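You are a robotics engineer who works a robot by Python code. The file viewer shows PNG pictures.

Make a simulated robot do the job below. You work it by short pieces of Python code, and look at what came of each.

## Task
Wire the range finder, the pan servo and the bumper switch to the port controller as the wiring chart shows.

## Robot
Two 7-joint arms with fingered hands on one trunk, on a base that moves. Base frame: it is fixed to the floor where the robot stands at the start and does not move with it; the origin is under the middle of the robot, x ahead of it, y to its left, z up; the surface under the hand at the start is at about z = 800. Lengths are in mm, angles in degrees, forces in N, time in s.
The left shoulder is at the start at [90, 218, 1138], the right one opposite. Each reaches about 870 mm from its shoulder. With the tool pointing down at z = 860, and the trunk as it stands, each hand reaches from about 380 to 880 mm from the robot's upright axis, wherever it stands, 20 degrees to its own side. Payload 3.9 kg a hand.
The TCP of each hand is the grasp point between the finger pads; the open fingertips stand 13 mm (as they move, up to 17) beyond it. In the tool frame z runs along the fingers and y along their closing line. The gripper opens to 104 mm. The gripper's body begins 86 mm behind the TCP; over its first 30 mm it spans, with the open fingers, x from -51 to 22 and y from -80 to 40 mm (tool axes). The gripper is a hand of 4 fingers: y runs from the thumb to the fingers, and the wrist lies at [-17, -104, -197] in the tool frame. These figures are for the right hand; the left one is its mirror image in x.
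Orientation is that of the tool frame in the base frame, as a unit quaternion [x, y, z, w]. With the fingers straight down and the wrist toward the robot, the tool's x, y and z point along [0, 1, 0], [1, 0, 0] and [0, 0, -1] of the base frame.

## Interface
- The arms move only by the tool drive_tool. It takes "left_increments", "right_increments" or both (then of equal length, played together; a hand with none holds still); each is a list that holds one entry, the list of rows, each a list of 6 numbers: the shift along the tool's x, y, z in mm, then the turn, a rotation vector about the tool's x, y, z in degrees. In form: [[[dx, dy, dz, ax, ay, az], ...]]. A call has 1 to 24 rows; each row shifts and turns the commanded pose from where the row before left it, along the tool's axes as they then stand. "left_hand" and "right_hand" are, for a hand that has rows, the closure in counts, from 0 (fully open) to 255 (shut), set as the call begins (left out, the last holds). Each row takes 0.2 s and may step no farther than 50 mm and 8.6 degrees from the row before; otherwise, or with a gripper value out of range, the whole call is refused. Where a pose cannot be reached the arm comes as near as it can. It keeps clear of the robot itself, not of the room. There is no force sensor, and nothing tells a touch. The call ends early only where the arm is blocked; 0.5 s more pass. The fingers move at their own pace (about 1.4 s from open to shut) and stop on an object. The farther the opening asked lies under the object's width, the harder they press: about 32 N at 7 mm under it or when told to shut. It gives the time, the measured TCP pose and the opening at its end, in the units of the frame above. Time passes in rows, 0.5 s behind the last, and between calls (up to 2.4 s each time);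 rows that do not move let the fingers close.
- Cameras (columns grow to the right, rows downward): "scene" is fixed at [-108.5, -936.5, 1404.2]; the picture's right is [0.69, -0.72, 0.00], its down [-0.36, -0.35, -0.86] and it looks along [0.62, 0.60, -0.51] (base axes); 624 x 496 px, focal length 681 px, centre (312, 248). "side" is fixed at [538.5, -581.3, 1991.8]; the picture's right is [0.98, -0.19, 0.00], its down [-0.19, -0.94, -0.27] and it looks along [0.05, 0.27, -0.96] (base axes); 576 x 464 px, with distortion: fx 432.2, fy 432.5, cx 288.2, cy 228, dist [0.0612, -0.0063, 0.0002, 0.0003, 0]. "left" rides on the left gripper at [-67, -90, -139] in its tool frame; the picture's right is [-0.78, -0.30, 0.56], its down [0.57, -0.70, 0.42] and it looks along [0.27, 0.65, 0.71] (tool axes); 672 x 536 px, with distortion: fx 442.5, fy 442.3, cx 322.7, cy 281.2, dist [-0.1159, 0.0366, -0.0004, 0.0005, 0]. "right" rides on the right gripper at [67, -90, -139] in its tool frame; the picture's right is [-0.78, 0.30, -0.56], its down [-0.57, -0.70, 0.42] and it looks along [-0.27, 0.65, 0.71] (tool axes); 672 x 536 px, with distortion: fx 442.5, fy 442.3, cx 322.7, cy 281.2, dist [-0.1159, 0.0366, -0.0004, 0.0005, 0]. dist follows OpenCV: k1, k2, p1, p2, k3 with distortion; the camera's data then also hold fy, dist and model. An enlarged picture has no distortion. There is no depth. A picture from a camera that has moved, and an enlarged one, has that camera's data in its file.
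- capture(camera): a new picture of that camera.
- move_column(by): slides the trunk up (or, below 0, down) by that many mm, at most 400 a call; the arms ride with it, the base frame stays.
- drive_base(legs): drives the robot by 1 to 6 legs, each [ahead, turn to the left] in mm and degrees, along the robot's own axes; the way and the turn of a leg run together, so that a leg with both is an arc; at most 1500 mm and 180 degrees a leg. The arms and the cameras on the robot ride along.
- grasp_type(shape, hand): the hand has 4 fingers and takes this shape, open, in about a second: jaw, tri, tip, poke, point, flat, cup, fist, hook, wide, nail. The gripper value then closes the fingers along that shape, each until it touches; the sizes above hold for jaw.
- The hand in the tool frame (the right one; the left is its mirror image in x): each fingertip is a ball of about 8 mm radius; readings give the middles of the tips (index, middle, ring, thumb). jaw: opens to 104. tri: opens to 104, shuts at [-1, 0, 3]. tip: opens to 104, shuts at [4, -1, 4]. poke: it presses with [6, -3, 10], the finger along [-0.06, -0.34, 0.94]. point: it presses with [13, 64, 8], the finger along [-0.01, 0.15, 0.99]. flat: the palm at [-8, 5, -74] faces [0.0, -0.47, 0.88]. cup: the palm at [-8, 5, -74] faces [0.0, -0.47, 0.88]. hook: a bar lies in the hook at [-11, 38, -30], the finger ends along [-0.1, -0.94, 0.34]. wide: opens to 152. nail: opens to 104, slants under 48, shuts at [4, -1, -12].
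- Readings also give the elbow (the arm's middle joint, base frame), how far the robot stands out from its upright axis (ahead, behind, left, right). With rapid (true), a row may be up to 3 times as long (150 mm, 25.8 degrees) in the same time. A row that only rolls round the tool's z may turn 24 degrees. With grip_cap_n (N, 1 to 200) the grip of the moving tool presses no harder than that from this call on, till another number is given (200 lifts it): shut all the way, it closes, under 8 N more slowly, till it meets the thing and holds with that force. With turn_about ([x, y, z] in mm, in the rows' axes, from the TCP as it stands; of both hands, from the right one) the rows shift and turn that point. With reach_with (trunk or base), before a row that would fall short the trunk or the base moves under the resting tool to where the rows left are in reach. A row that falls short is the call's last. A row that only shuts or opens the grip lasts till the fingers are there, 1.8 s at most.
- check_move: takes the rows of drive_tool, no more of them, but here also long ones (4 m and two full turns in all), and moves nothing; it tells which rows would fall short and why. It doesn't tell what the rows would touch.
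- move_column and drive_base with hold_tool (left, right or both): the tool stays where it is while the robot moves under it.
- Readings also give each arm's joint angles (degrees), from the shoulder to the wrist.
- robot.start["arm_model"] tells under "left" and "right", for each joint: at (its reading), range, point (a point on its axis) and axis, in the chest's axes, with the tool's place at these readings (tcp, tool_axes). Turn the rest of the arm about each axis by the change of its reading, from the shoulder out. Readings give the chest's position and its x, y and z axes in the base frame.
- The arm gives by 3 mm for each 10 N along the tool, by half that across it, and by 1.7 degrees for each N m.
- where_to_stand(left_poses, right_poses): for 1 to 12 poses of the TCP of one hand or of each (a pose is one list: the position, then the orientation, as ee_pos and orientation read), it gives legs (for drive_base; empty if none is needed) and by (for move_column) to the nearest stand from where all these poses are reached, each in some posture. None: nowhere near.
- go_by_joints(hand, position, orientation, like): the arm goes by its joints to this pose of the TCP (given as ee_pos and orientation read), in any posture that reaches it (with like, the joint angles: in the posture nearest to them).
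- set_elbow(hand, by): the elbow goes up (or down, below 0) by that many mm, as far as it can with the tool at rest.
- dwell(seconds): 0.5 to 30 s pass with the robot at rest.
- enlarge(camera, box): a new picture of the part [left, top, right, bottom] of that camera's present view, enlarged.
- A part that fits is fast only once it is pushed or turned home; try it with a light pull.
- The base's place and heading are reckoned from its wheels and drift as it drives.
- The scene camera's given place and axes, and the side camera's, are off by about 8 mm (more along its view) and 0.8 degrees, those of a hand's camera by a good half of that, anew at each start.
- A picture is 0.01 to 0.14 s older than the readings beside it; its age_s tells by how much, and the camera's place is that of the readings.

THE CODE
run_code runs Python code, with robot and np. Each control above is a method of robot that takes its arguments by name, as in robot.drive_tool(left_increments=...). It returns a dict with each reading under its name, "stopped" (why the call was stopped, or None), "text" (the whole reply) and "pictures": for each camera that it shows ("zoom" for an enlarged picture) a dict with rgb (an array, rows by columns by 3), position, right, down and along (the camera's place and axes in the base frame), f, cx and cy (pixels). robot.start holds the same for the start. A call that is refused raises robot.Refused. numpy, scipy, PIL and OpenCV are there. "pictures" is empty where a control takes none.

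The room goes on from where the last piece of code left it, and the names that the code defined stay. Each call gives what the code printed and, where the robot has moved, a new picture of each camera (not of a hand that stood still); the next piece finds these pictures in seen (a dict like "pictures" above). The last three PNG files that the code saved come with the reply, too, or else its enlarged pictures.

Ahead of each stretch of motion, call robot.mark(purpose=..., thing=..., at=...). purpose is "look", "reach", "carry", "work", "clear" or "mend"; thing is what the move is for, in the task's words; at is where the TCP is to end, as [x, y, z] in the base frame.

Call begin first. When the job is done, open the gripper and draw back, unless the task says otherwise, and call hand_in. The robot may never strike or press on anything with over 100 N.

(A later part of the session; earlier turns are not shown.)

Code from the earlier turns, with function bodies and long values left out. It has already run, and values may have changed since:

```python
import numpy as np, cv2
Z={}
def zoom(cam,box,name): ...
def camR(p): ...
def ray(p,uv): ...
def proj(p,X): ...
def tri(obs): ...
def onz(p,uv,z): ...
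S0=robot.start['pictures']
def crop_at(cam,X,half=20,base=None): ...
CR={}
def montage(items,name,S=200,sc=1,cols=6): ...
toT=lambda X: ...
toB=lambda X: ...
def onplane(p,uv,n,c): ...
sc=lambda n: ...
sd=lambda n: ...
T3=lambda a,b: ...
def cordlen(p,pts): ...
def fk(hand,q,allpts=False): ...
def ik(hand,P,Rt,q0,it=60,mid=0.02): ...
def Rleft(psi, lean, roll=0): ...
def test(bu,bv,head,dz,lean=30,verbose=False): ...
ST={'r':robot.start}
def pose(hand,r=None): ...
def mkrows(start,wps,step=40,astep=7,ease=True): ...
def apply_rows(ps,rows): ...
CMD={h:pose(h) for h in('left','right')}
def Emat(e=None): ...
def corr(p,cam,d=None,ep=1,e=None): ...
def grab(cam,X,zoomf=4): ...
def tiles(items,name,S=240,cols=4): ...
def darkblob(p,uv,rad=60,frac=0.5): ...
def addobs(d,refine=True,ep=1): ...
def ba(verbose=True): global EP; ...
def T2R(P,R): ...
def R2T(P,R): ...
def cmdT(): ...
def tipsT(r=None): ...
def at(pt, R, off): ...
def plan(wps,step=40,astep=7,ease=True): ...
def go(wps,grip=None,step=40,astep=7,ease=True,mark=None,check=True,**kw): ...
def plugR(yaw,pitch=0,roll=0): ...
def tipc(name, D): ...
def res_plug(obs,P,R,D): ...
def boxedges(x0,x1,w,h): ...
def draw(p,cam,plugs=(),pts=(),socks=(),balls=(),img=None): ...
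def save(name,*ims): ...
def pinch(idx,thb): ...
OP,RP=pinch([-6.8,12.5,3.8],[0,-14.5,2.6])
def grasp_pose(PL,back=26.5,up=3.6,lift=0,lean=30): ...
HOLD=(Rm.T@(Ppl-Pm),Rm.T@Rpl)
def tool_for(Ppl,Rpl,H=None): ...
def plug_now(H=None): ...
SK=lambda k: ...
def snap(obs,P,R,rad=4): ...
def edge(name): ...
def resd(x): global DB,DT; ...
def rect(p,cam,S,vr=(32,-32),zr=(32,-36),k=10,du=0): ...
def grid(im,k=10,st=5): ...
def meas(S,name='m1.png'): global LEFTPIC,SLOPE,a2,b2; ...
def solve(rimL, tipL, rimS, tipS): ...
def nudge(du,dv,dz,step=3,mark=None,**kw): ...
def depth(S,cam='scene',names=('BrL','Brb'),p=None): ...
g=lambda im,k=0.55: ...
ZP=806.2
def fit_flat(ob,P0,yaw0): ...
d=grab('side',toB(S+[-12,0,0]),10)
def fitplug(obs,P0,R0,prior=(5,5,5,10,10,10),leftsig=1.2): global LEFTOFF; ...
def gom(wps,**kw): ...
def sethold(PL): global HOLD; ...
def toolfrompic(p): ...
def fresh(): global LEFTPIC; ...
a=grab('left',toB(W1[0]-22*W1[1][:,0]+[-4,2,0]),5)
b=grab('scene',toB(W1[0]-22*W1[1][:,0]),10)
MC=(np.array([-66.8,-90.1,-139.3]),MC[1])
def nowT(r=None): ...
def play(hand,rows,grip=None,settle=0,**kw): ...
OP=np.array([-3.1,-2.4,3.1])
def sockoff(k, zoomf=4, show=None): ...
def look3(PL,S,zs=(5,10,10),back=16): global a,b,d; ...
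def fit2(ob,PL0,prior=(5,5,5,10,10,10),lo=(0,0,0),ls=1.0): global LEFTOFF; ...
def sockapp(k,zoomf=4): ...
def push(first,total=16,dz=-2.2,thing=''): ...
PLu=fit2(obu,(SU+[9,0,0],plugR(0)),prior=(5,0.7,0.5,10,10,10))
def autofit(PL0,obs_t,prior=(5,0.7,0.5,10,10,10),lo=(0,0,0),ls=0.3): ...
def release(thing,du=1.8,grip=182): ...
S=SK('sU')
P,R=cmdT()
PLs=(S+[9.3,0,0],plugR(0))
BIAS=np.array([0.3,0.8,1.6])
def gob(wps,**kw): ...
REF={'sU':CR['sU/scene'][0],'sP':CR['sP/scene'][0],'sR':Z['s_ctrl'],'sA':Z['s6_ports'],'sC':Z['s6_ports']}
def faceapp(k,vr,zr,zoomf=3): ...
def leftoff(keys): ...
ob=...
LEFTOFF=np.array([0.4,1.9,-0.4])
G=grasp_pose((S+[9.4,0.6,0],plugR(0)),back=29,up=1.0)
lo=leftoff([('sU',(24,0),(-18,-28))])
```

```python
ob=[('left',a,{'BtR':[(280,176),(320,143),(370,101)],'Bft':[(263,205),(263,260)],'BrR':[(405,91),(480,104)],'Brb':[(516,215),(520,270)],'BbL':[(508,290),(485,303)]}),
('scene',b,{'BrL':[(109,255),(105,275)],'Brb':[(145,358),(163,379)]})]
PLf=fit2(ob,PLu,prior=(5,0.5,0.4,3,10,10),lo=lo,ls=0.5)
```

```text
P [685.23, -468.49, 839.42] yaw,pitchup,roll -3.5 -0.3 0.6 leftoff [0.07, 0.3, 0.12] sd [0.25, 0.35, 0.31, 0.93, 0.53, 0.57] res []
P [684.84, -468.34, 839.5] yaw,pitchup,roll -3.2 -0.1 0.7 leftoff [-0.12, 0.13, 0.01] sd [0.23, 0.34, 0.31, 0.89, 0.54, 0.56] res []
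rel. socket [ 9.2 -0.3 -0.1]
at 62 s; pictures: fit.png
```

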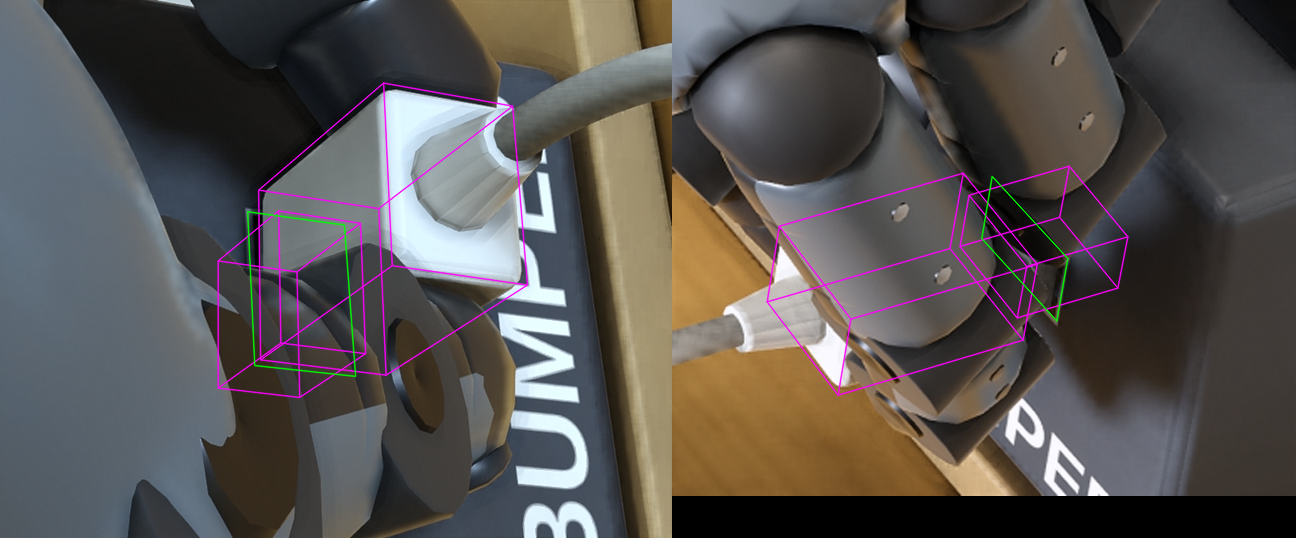

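```python
def turn_nudge(du,dv,dz,yaw=0,pitch=0,roll=0,pivot=None,**kw):
    P,R=cmdT(); Q=plugR(yaw,pitch,roll); c=P+R@OP if pivot is None else np.array(pivot)
    return go([(c+Q@(P-c)+[du,dv,dz],Q@R)],ease=False,check=False,**kw)
turn_nudge(0,-2.0,0,yaw=2.5,step=0.7,astep=1,mark=('work','white lead plug into the bumper switch')); depth(S)
look3((S+[11,0,0],plugR(0)),S); lo=leftoff([('sU',(24,0),(-18,-28))])
```

```text
t 62.6 stopped None err [-4.1  2.2  0.4] [-0.1  0.5 -0.3] w 7.6 q [97.4, 14.3, -122.8, 60.8, 43.4, -25.9, 67.2]
   cam-derived minus cmd (T) [-5.7  0.6  1.2] [-0.2, 0.56, -0.17]
n 3 tips tool [-7.2, 8.6, 3.4] [1.0, -14.9, 3.0] | T index [ 659.1 -480.9  840. ] thumb [ 660.4 -456.   840.4] mid [ 659.7 -468.4  840.2]
depth by ('BrL', 'Brb') [11.4, 11.2]
('sU', (24, 0), (-18, -28)) -0.1 0.7 score 0.98
leftoff [-0.27, 0.19, -0.51]
at 63 s; pictures: scene, side, m1.png
```

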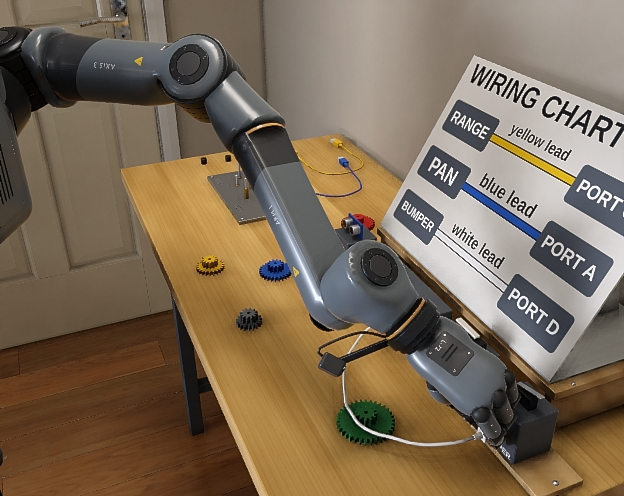

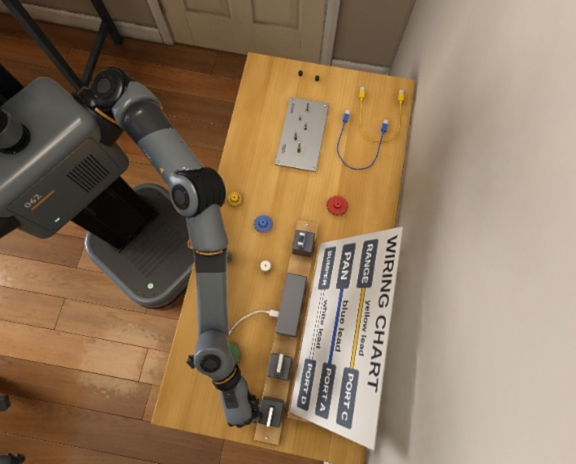

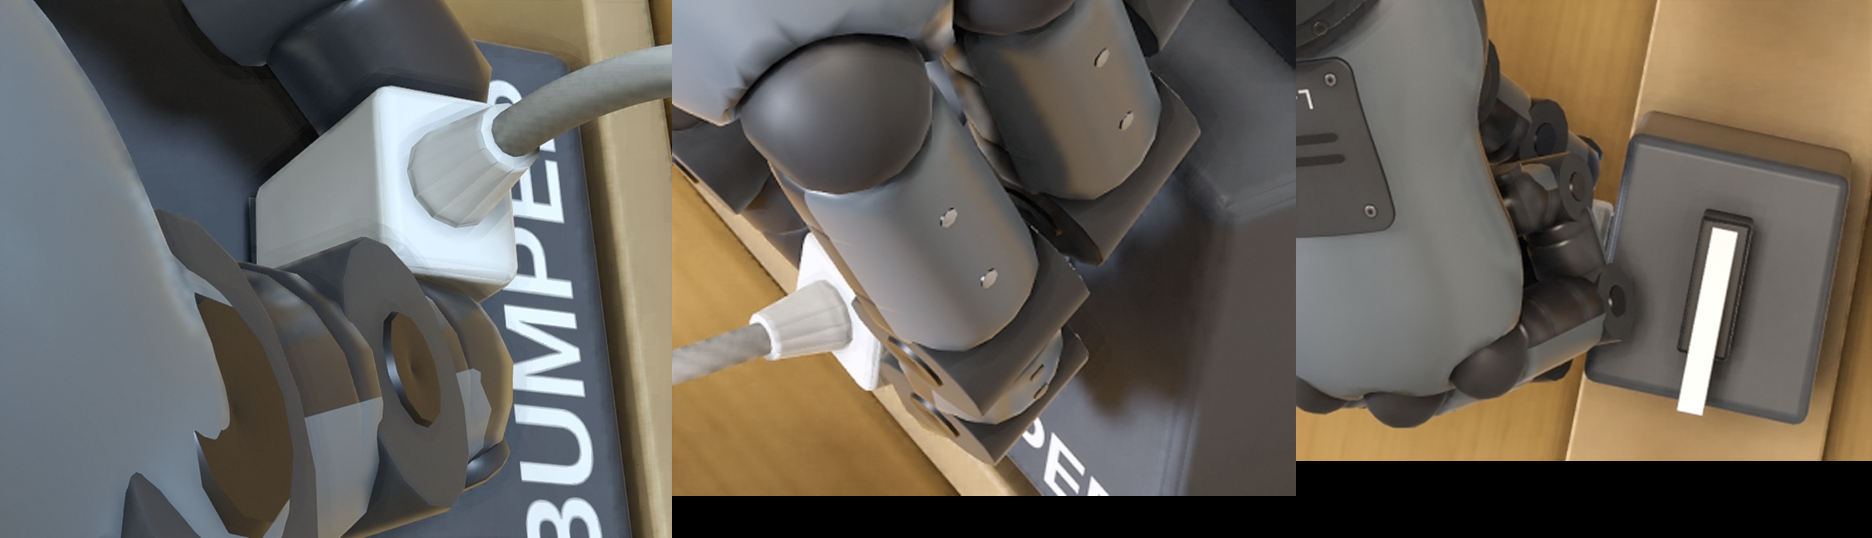

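```python
ob=[('left',a,{'BtR':[(275,174),(315,140),(365,98)],'Bft':[(256,205),(257,255)],'BrR':[(400,87),(475,100)],'Brb':[(512,215),(516,265)],'BbL':[(505,288),(483,301)]}),
('scene',b,{'BrL':[(131,246),(126,270)],'Brb':[(170,365),(188,384)]})]
PLf=fit2(ob,(S+[11,0,0],plugR(0)),prior=(5,0.5,0.4,3,10,10),lo=lo,ls=0.5)
```

```text
P [687.16, -468.25, 839.66] yaw,pitchup,roll -0.8 0.2 0.9 leftoff [0.2, 0.01, -0.04] sd [0.24, 0.35, 0.3, 0.95, 0.51, 0.57] res []
P [687.19, -468.26, 839.71] yaw,pitchup,roll -0.7 0.7 0.7 leftoff [-0.07, 0.12, -0.03] sd [0.23, 0.33, 0.3, 0.9, 0.51, 0.55] res []
rel. socket [11.5 -0.2  0.1]
at 63 s; pictures: fit.png
```

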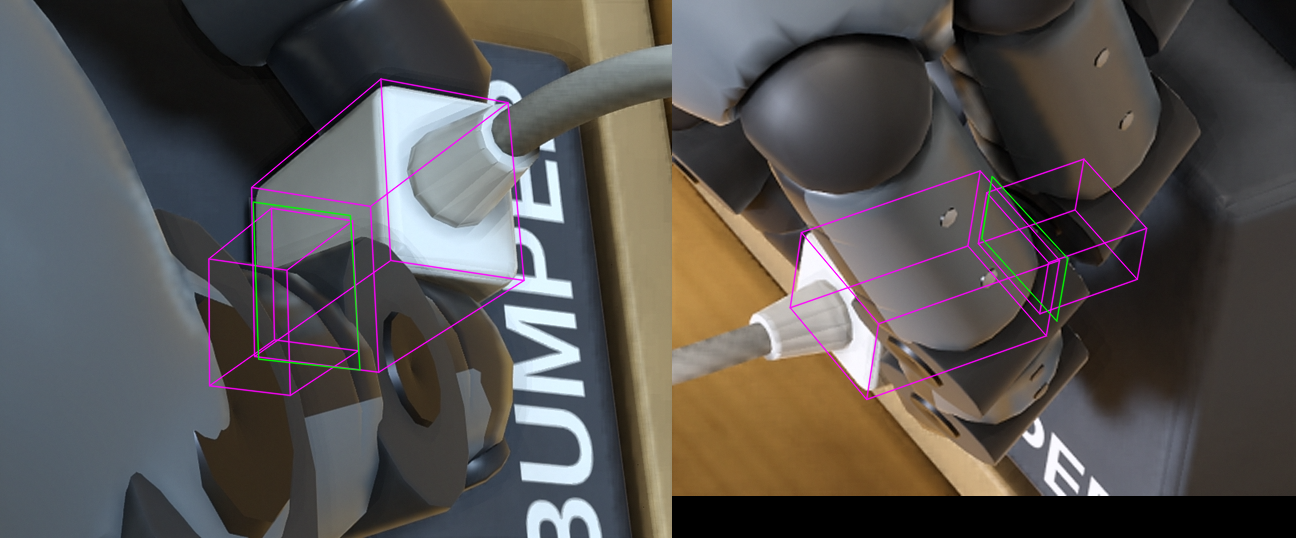

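```python
nudge(2.6,-0.4,0.1,step=0.9,mark=('work','white lead plug into the bumper switch'),settle=0.5); depth(S)
look3((S+[13,0,0],plugR(0)),S)
```

```text
t 63.7 stopped None err [-5.5  3.1 -1. ] [ 0.   0.5 -0.3] w 7.6 q [97.4, 14.0, -123.0, 60.2, 44.1, -25.7, 66.7]
   cam-derived minus cmd (T) [-6.9  0.6  1.4] [-0.11, 0.5, -0.21]
n 3 tips tool [-7.2, 8.6, 3.4] [1.0, -14.9, 3.0] | T index [ 660.5 -481.2  840.3] thumb [ 661.8 -456.4  840.8] mid [ 661.1 -468.8  840.6]
plug by reading [14.8 -1.9 -3.6]
depth by ('BrL', 'Brb') [13.4, 13.0]
at 64 s; pictures: scene, side, m1.png
```

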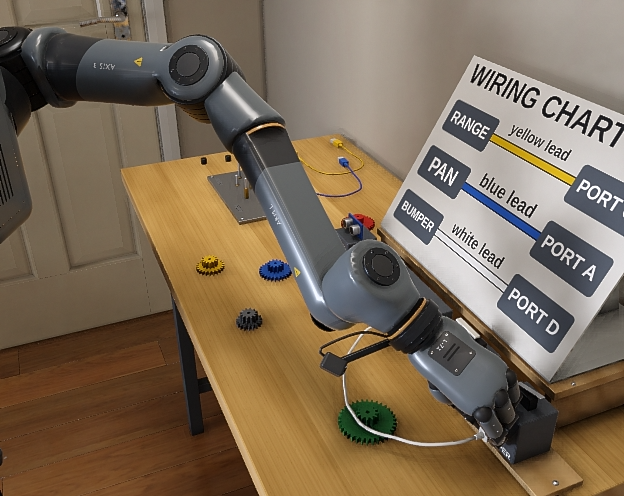

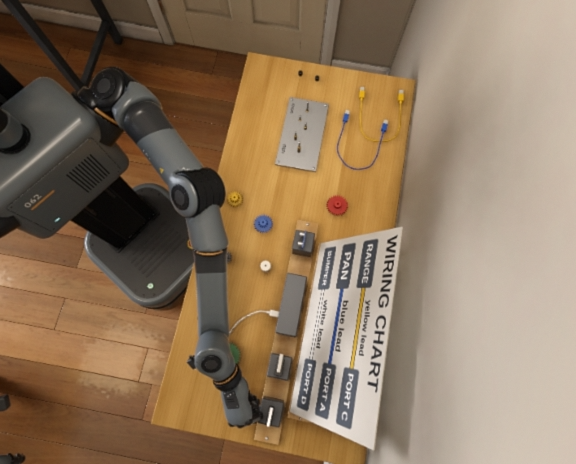

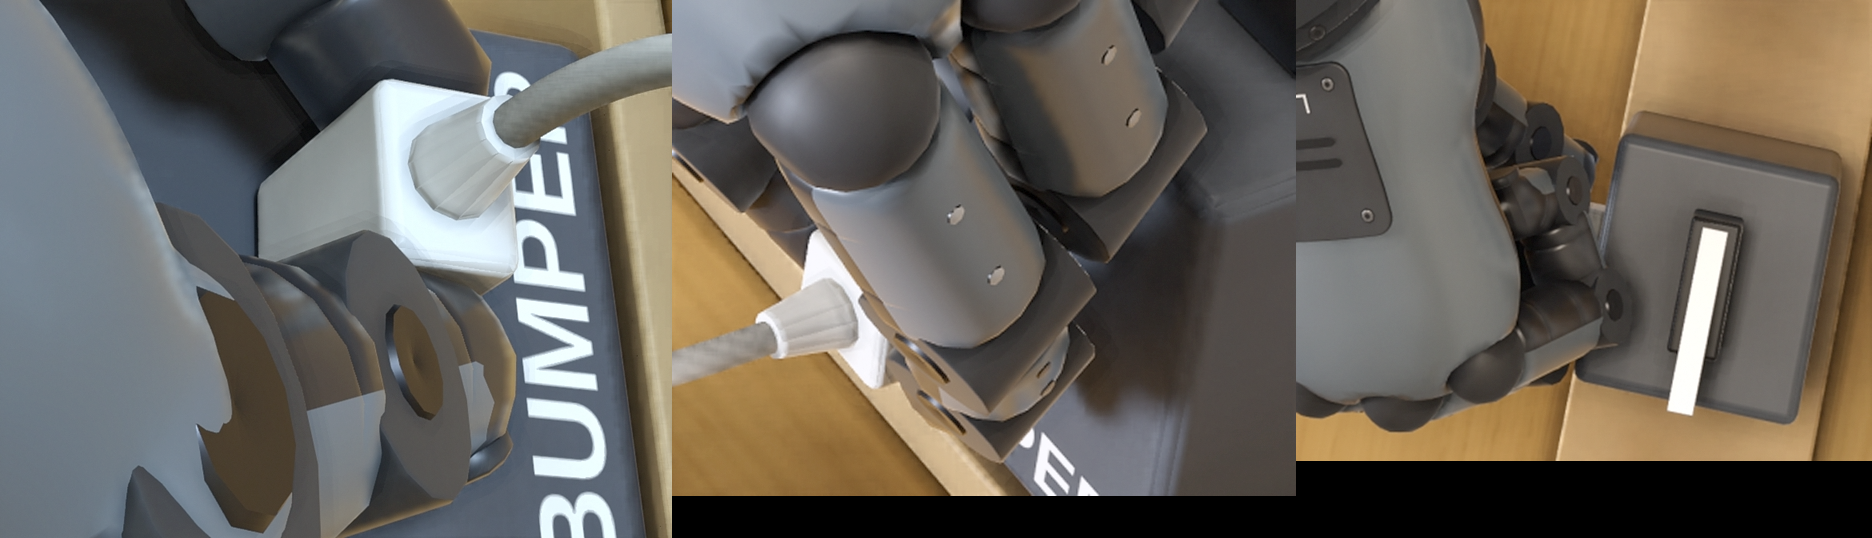

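```python
nudge(-8.8,0.3,0.7,step=2.5,mark=('work','white lead plug in the bumper switch: light pull'),settle=0.5); depth(S)
b=grab('scene',toB([757,390,806]),10); d=grab('side',toB([757,390,806]),10)
save('m1.png',b['rgb'],d['rgb'])
save('m2.png',grab('side',toB([560,-330,810]),4)['rgb'],grab('scene',toB([560,-350,810]),4)['rgb'])
```

```text
t 65.3 stopped None err [ 3.3 -0.3  0. ] [0.1 0.3 0.1] w 6.6 q [97.5, 14.5, -122.5, 61.3, 42.9, -26.7, 67.5]
   cam-derived minus cmd (T) [ 1.7  0.8 -0.6] [-0.16, 0.34, 0.11]
n 4 tips tool [-7.2, 8.6, 3.4] [1.3, -14.8, 2.7] | T index [ 660.4 -480.7  839. ] thumb [ 661.7 -455.9  839.9] mid [ 661.  -468.3  839.4]
plug by reading [14.7 -1.2 -4.8]
depth by ('BrL', 'Brb') [13.1, 13.1]
at 66 s; pictures: scene, side, m1.png, m2.png
```

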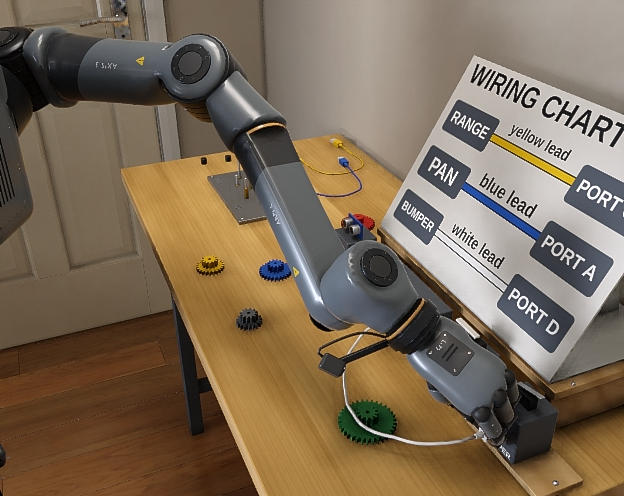

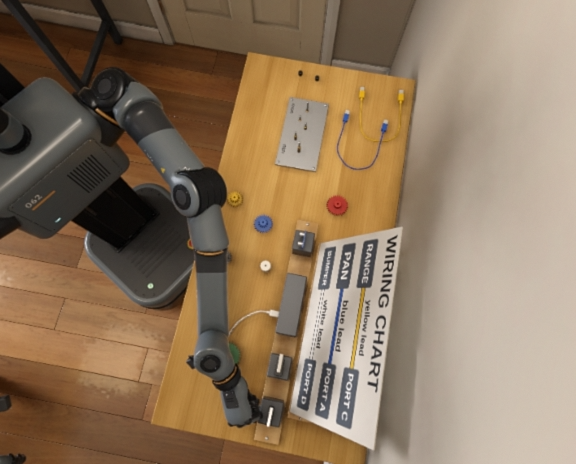

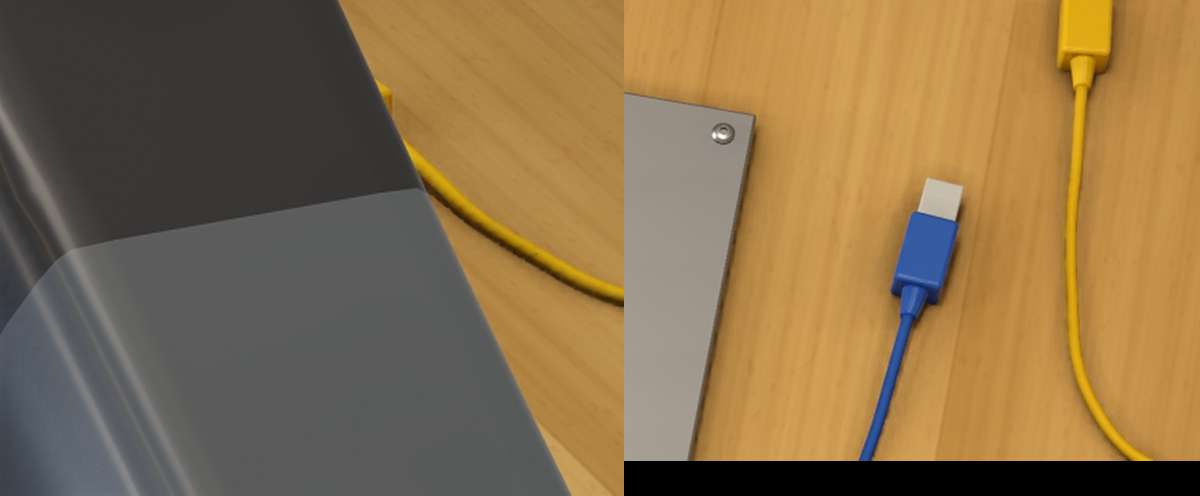

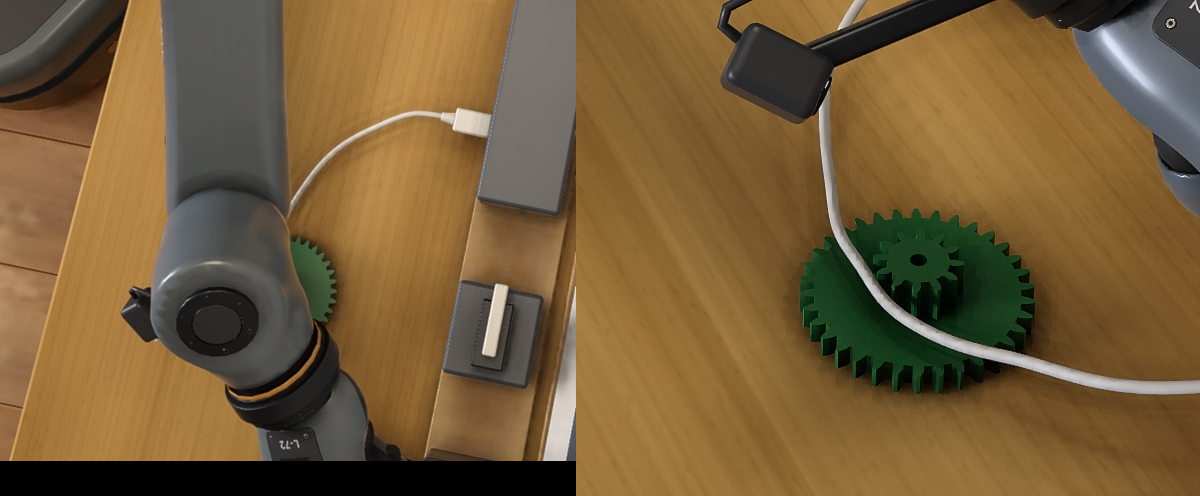

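```python
ob=[('side',d,{'Tft':[(308,179),(332,184)],'TtL':[(300,190),(296,208)],'TtR':[(338,195),(335,215)],'BtL':[(285,225),(271,270)],'BtR':[(331,235),(320,280)],'Brb':[(275,296),(305,304)]}),
('scene',Z['s_leads'],{'Tft':[(110,259),(128,257)],'TfL':[(104,268),(104,280)],'BbL':[(113,300),(126,316)],'BtR':[(150,270),(160,282)],'BrR':[(164,295),(164,308)]})]
B1=fit2(ob,(np.array([758,408,ZP]),plugR(85)),prior=(20,20,0.4,1,1,30))
for us,ul in [((238.5,158.5),(403,349)),((261.5,177),(523,319)),((247,181),(494,348))]:
    print('pin top',T3((corr(S0['scene'],'scene'),us),(corr(S0['left'],'left',ep=0),ul)))
G=grasp_pose(B1,up=3.6); print('camera at grasp',G[0]+G[1]@MC[0],'wrist',G[0]+G[1]@[17,-104,-197])
def H(p,psi,lean=30): return at(p,Rleft(psi,lean)@RP.T,OP)
def simik(wps,dz=0,q=None):
    r=ST['r']; C=np.array(r['chest position'])+[0,0,dz]; A=np.array(r['chest axes']).T; q=q or r['left_joint angles']
    for P,R in wps:
        p,Rr=T2R(P,R); q,e,m=ik('left',A.T@(p-C),A.T@Rr,q,it=50); el=R2T(A@fk('left',q,True)[2][3]+C,np.eye(3))[0]; print(P.round(),q.round(),round(e,1),round(m),'elbow',el.round())
path=[H((600,-300,960),10),H((630,0,980),45),H((730,300,930),80),G,H((810,330,1100),80),H((830,330,1230),70),H((760,180,1260),30),H((640,20,1250),0),H((570,-215,1230),-30),H((600,-270,1050),-35),H((630,-350,900),-10)]
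simik(path); print(); simik(path,150)
```

```text
P [761.25, 408.99, 805.47] yaw,pitchup,roll 84.7 -1.0 0.1 leftoff [0.0, 0.0, 0.0] sd [0.17, 0.32, 0.24, 0.65, 0.85, 0.36] res [('si:TtR', 1.5), ('sc:BbL', -1.5)]
P [761.07, 408.91, 805.73] yaw,pitchup,roll 84.7 -0.7 -0.7 leftoff [0.0, 0.0, 0.0] sd [0.19, 0.3, 0.21, 0.56, 1.09, 0.37] res [('sc:TfL', -5.4)]
rel. socket [ 85.4 877.  -33.9]
pin top (array([638.4, 382.2, 852.8]), [0.1, 0.1])
pin top (array([640.4, 244.4, 865.3]), [1.5, 1.5])
pin top (array([622.8, 281.5, 845.3]), [0.7, 0.7])
camera at grasp [670.2 248.5 888.7] wrist [637.6 291.  976.3]
[ 602. -301.  965.] [ 83.  54. -85. 117.  33. -67.  54.] 0.0 27 elbow [ 545.  136. 1159.]
[632.   0. 985.] [ 52. 102. -60. 144.  35. -80.  67.] 54.1 0 elbow [ 438.  354. 1197.]
[732. 301. 935.] [ 40. 128. -75. 129.  33. -54.  82.] 0.0 15 elbow [ 343.  379. 1271.]
[760. 384. 814.] [ 19. 113. -72. 107.  18. -45.  97.] 0.0 34 elbow [ 396.  380. 1212.]
[ 812.  331. 1105.] [ 48. 124. -56. 108.  63. -61.  45.] 0.0 23 elbow [ 354.  378. 1265.]
[ 832.  331. 1235.] [ 57. 116. -41.  91.  72. -72.  15.] 0.0 31 elbow [ 386.  372. 1247.]
[ 762.  180. 1265.] [ 80. 121. -50. 108.  98. -66.  -9.] 0.0 26 elbow [ 355.  386. 1250.]
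[ 642.   19. 1255.] [ 95. 119. -53. 125. 114. -63. -15.] 0.0 19 elbow [ 363.  385. 1244.]
[ 571. -217. 1235.] [ 88.  77. -43. 117. 103. -63. -15.] 0.0 27 elbow [ 511.  242. 1227.]
[ 600. -272. 1055.] [ 68.  67. -51. 119.  83. -48. -21.] 0.0 25 elbow [ 532.  222. 1140.]
[ 631. -352.  905.] [ 59.  42. -64. 102.  30. -51.  17.] 0.0 42 elbow [ 527.  127. 1037.]

[ 602. -301.  965.] [ 61.  44. -85. 105.  10. -62.  56.] 0.0 39 elbow [ 529.  132. 1191.]
[632.   0. 985.] [ 26.  83. -63. 137.   3. -79.  71.] 0.0 7 elbow [ 456.  343. 1232.]
[732. 301. 935.] [  4. 106. -55. 115.  13. -57.  97.] 0.0 29 elbow [ 405.  383. 1332.]
[760. 384. 814.] [ -2.  82. -50.  83.   2. -47.  94.] 0.0 61 elbow [ 397.  387. 1209.]
[ 812.  331. 1105.] [ 18. 121. -50. 110.  44. -48.  71.] 0.0 26 elbow [ 382.  367. 1406.]
[ 832.  331. 1235.] [ 46. 125. -59. 106.  64. -48.  38.] 0.0 22 elbow [ 354.  378. 1415.]
[ 762.  180. 1265.] [ 77. 132. -73. 126.  86. -40.   1.] 0.0 15 elbow [ 310.  400. 1398.]
[ 642.   19. 1255.] [ 87. 130. -71. 144. 100. -38. -13.] 2.5 0 elbow [ 314.  404. 1387.]
[ 571. -217. 1235.] [ 76.  84. -57. 133.  86. -43. -10.] 0.0 11 elbow [ 500.  281. 1348.]
[ 600. -272. 1055.] [ 57.  65. -65. 118.  62. -32. -17.] 0.0 26 elbow [ 527.  228. 1239.]
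[ 631. -352.  905.] [ 42.  29. -62.  86.  13. -39.  13.] 0.0 52 elbow [ 473.  118. 1092.]
at 66 s; pictures: fit.png
```

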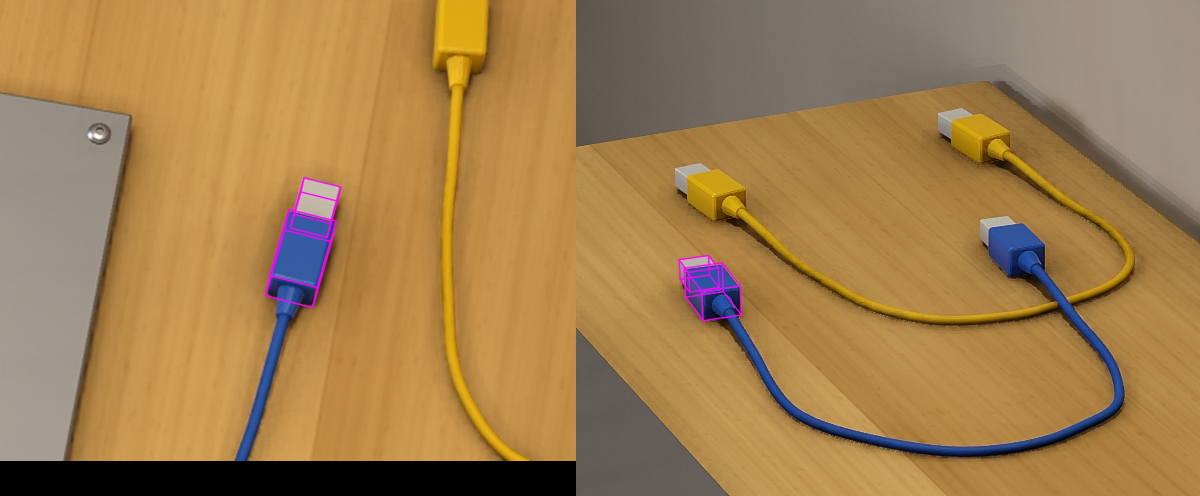

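```python
release('white lead plug in the bumper switch',du=2.0)
P,R=cmdT(); OP=np.array([-2.3,-1.8,3.8]); BIAS=np.array([0,0.8,1.0])
B1=(np.array([B1[0][0],B1[0][1],ZP]),plugR(84.7))
wps=[(P+[-12,0,30],R),H((640,-330,965),8),H((715,0,1010),42),H((755,300,935),78),grasp_pose(B1,up=3.6,lift=24)]
r=gob(wps,step=44,astep=7,mark=('reach','blue lead, first plug'),settle=0.5)
a=grab('left',toB(B1[0]-22*B1[1][:,0]),4)
cam=toB([670,248,880])
save('m1.png',draw(a,'left',[B1],balls=tipsT()[[0,3]]),grab('scene',cam,6)['rgb'],grab('side',cam,6)['rgb'])
SD=SK('sD');SU=SK('sU')
b=grab('scene',toB(SD+[-12,0,0]),10); bu=grab('scene',toB(SU+[-12,0,0]),10)
save('m2.png',b['rgb'],bu['rgb'],grab('side',toB(SD+[-12,0,0]),10)['rgb']); depth(SD);depth(SU)
```

```text
t 66.8 stopped None err [ 0.7 -0.5  0.3] [ 0.   0.2 -0.3] w 24.3 q [97.4, 14.3, -122.5, 60.7, 43.3, -26.2, 66.9]
   cam-derived minus cmd (T) [-0.3 -0.6  1.3] [-0.14, 0.18, -0.3]
t 72.1 stopped None err [ 1.9 -2.8 -2.2] [ 0.   0.2 -0.1] w 32.4 q [77.2, 117.9, -122.6, 111.6, 20.4, -48.6, 84.9]
t 72.8 stopped None err [ 1.4 -3.6 -1.1] [ 0.   0.2 -0.3] w 32.4 q [75.7, 116.1, -124.1, 109.3, 18.5, -47.4, 88.8]
   cam-derived minus cmd (T) [ 0.3 -2.9  0.9] [-0.08, 0.18, 0.03]
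n 25 tips tool [-9.4, 21.0, 3.9] [-0.1, -23.6, 3.6] | T index [782.5 375.1 833.8] thumb [737.1 378.5 831.5] mid [759.8 376.8 832.6]
depth by ('BrL', 'Brb') [12.7, 12.3]
depth by ('BrL', 'Brb') [13.4, 13.1]
at 73 s; pictures: scene, left, side, m1.png, m2.png
```

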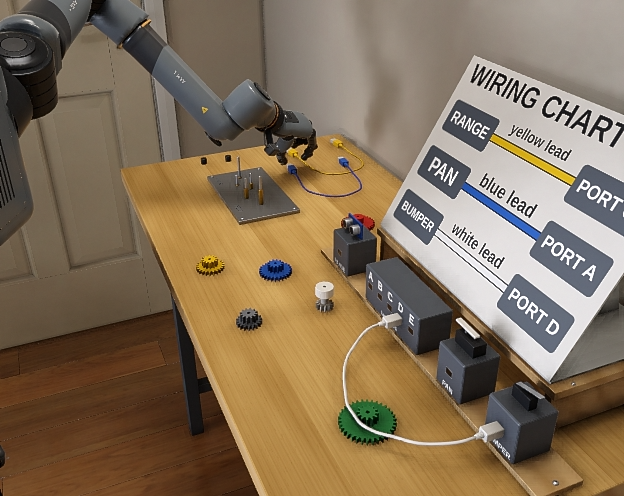

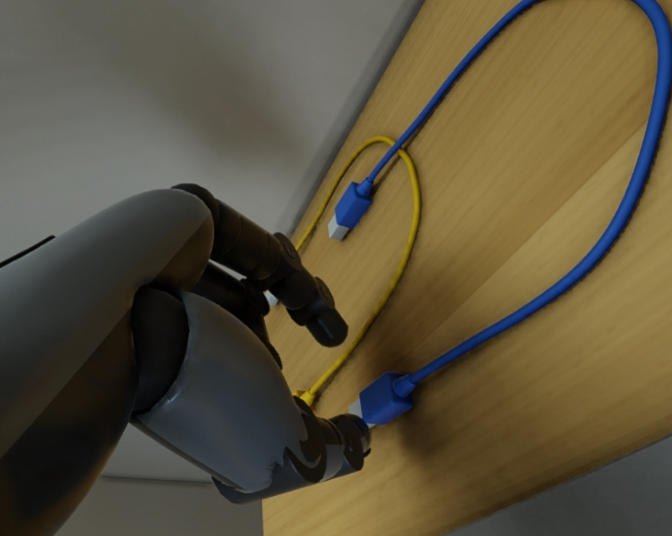

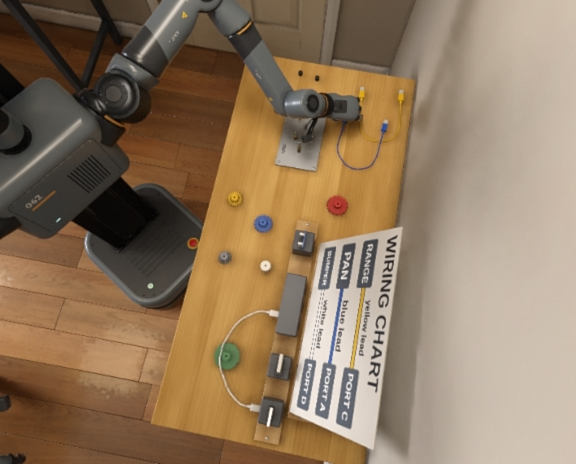

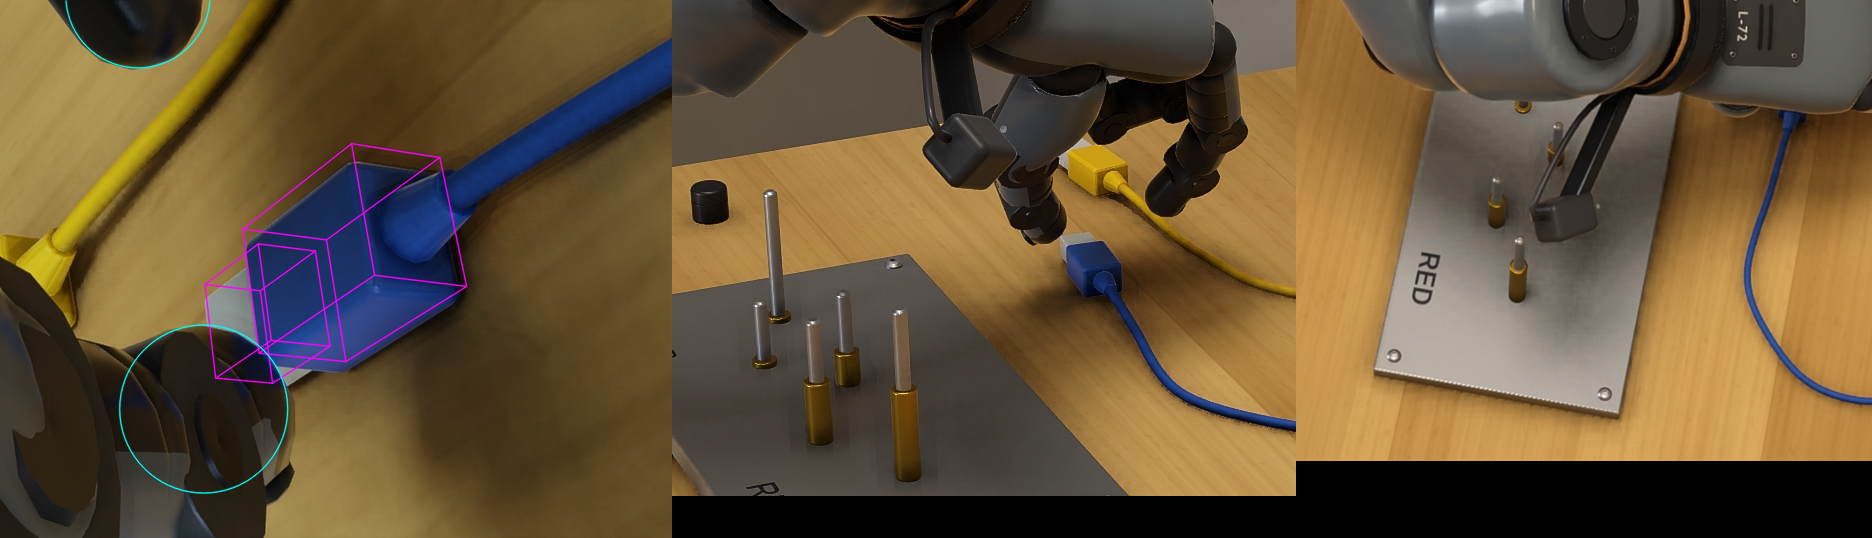

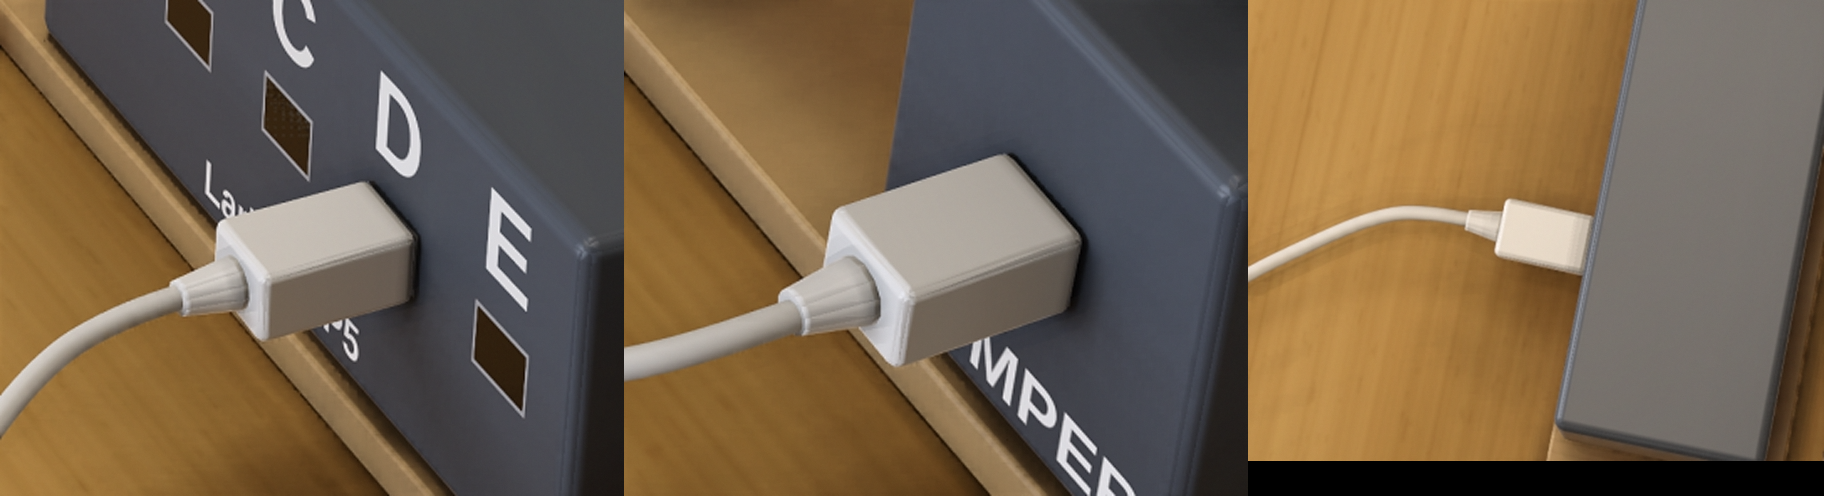

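```python
a=grab('left',toB(B1[0]-22*B1[1][:,0]),4)
obl=[('left',a,{'BtR':[(262,229),(338,170)],'Bft':[(249,280),(254,320)],'BrR':[(370,164),(425,171)],'Brb':[(459,250),(462,280)],'BbL':[(448,309),(365,364)],'TtR':[(215,291),(238,274)],'Tft':[(207,310)]})]
B1f=fit2(obl,B1,prior=(0.6,0.8,0.4,0.4,0.4,0.7),ls=1.5); print(LEFTOFF)
r=gom([grasp_pose(B1f,back=27,up=3.4)],step=8,mark=('reach','blue lead, first plug'))
r=play('left',[[0]*6],grip=255,grip_cap_n=200); print(r['left_fingertips'],tipsT()[[0,3]])
a=grab('left',toB(B1[0]-22*B1[1][:,0]),5); b=grab('scene',toB(B1[0]-22*B1[1][:,0]),12)
save('m1.png',g(a['rgb'],0.7),g(b['rgb'],0.7)); save('m2.png',draw(a,'left',[B1],balls=tipsT()[[0,3]]),draw(b,'scene',[B1]))
```

```text
P [760.85, 408.59, 806.28] yaw,pitchup,roll 84.9 -0.1 -0.0 leftoff [2.67, 1.42, -1.51] sd [0.65, 0.84, 0.41, 0.38, 0.39, 0.35] res [('le:BrR', -1.6), ('le:Brb', 3.6)]
P [760.67, 408.65, 806.31] yaw,pitchup,roll 85.0 0.0 -0.1 leftoff [1.49, -0.22, -0.44] sd [0.62, 0.72, 0.39, 0.34, 0.37, 0.3] res [('le:Brb', 9.0)]
rel. socket [ 85.  876.7 -33.3]
[ 1.5 -0.2 -0.4]
cmd-true [-1.8  3.1 -0.4]
t 74.3 stopped None err [-3.2 -0.7  2.9] [0.  0.4 0. ] w 32.4 q [73.5, 113.7, -125.7, 107.5, 15.6, -46.5, 94.2]
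   cam-derived minus cmd (T) [-2.1 -1.6  2.5] [-0.18, 0.37, 0.26]
n 3 tips tool [-9.4, 21.0, 3.9] [1.1, -22.2, 2.6] | T index [778.  379.7 811.9] thumb [733.7 383.3 811.3] mid [755.8 381.5 811.6]
t 76.0 stopped None err [-2.4 -0.9  1.5] [-0.   0.4  0.1] w 7.2 q [73.4, 113.6, -125.8, 107.5, 15.3, -46.5, 94.5]
   cam-derived minus cmd (T) [-1.3 -1.   1.8] [-0.18, 0.28, 0.17]
[[-7.8, 9.4, 4.1], [10.9, -2.4, -50.4], [29.7, -7.4, -58.9], [7.3, -9.9, 0.9]] [[767.2 380.4 809.9]
 [745.4 389.8 816.9]]
at 76 s; pictures: scene, left, side, fit.png, m1.png, m2.png
```

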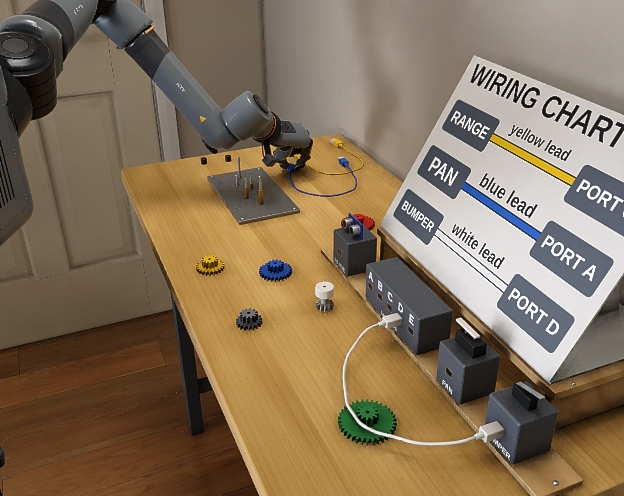

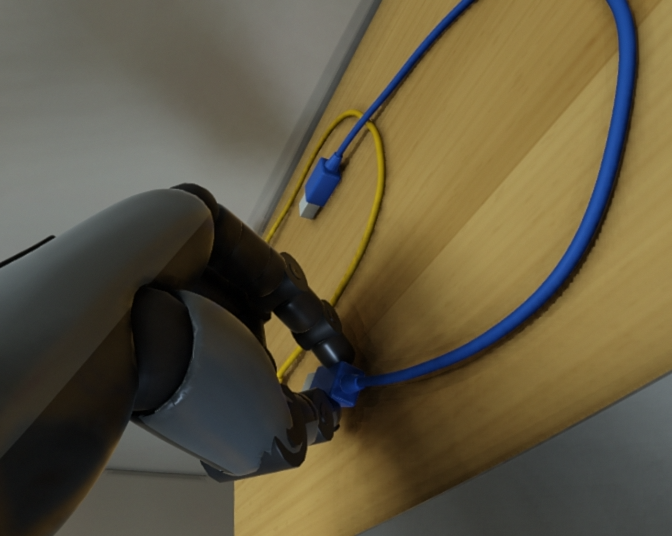

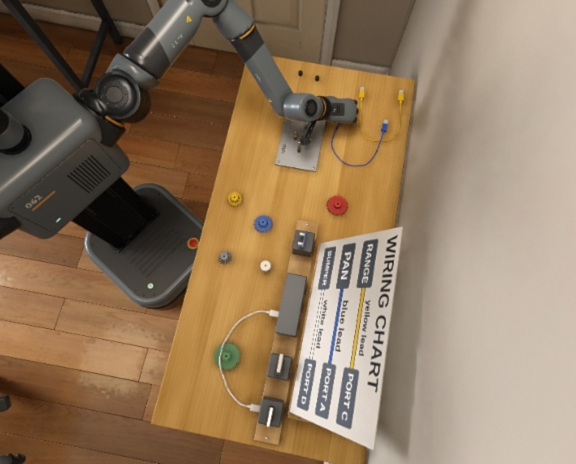

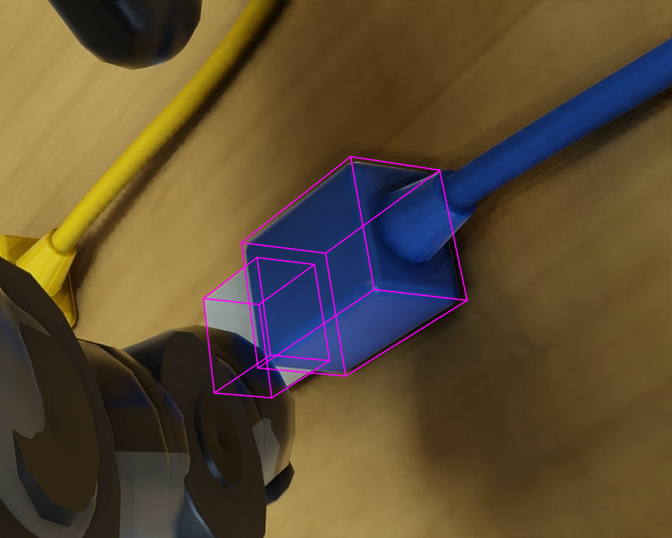

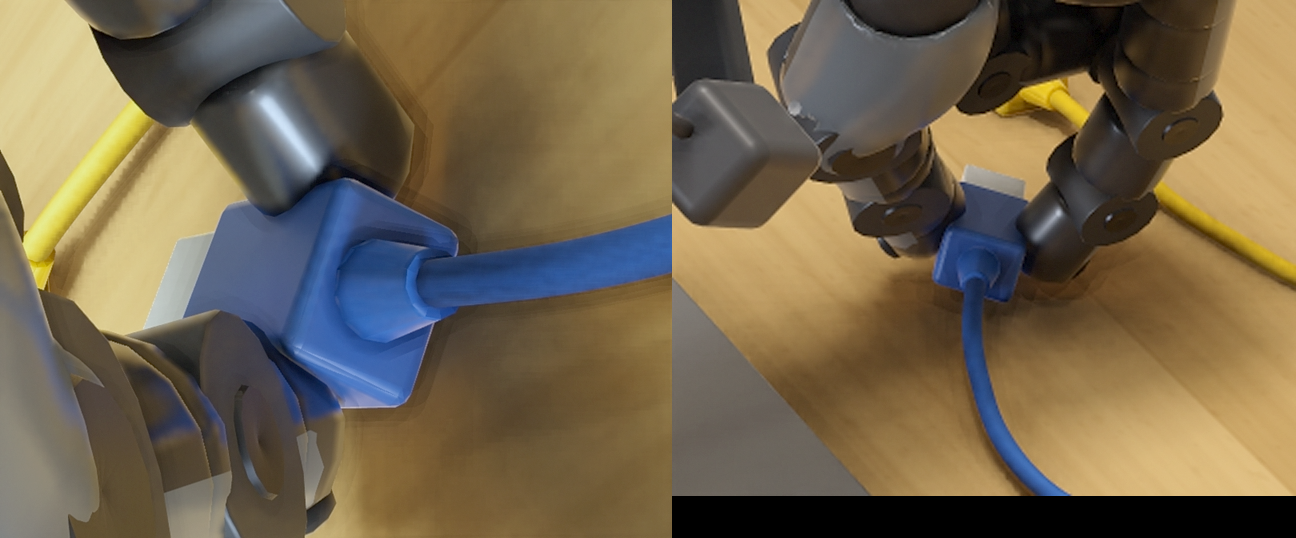

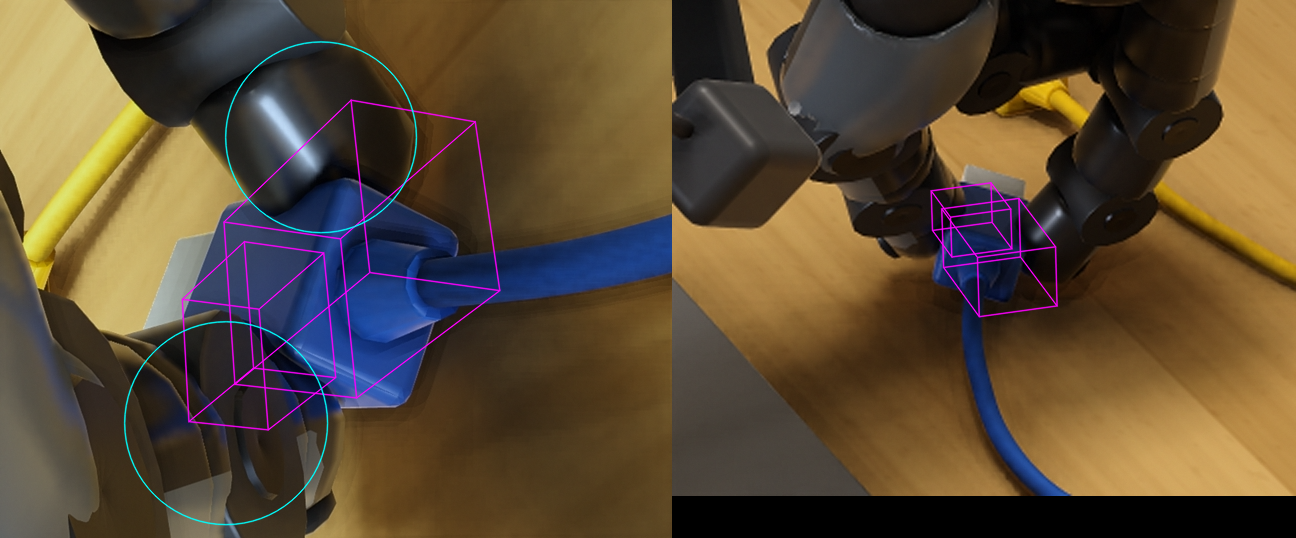

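```python
robot.mark(purpose='mend',thing='blue lead, first plug',at=[float(x) for x in CMD['left'][0].round()])
r=play('left',[[0]*6]*3,grip=255,grip_cap_n=14); print(r['left_fingertips'],tipsT()[[0,3]])
a=grab('left',toB(B1[0]-22*B1[1][:,0]),5); b=grab('scene',toB(B1[0]-22*B1[1][:,0]),12)
save('m1.png',g(a['rgb'],0.7),g(b['rgb'],0.7))
```

```text
t 77.1 stopped None err [-2.7 -0.7  1.5] [0.  0.5 0. ] w 9.3 q [73.5, 113.7, -125.7, 107.5, 15.5, -46.5, 94.3]
   cam-derived minus cmd (T) [-1.6 -0.9  1.9] [-0.19, 0.39, 0.16]
[[-7.5, 10.0, 3.5], [11.1, -3.1, -57.0], [30.3, -4.6, -65.0], [0.7, -13.9, 3.0]] [[767.3 380.5 810.8]
 [742.4 384.8 811.4]]
at 77 s; pictures: scene, side, m1.png
```

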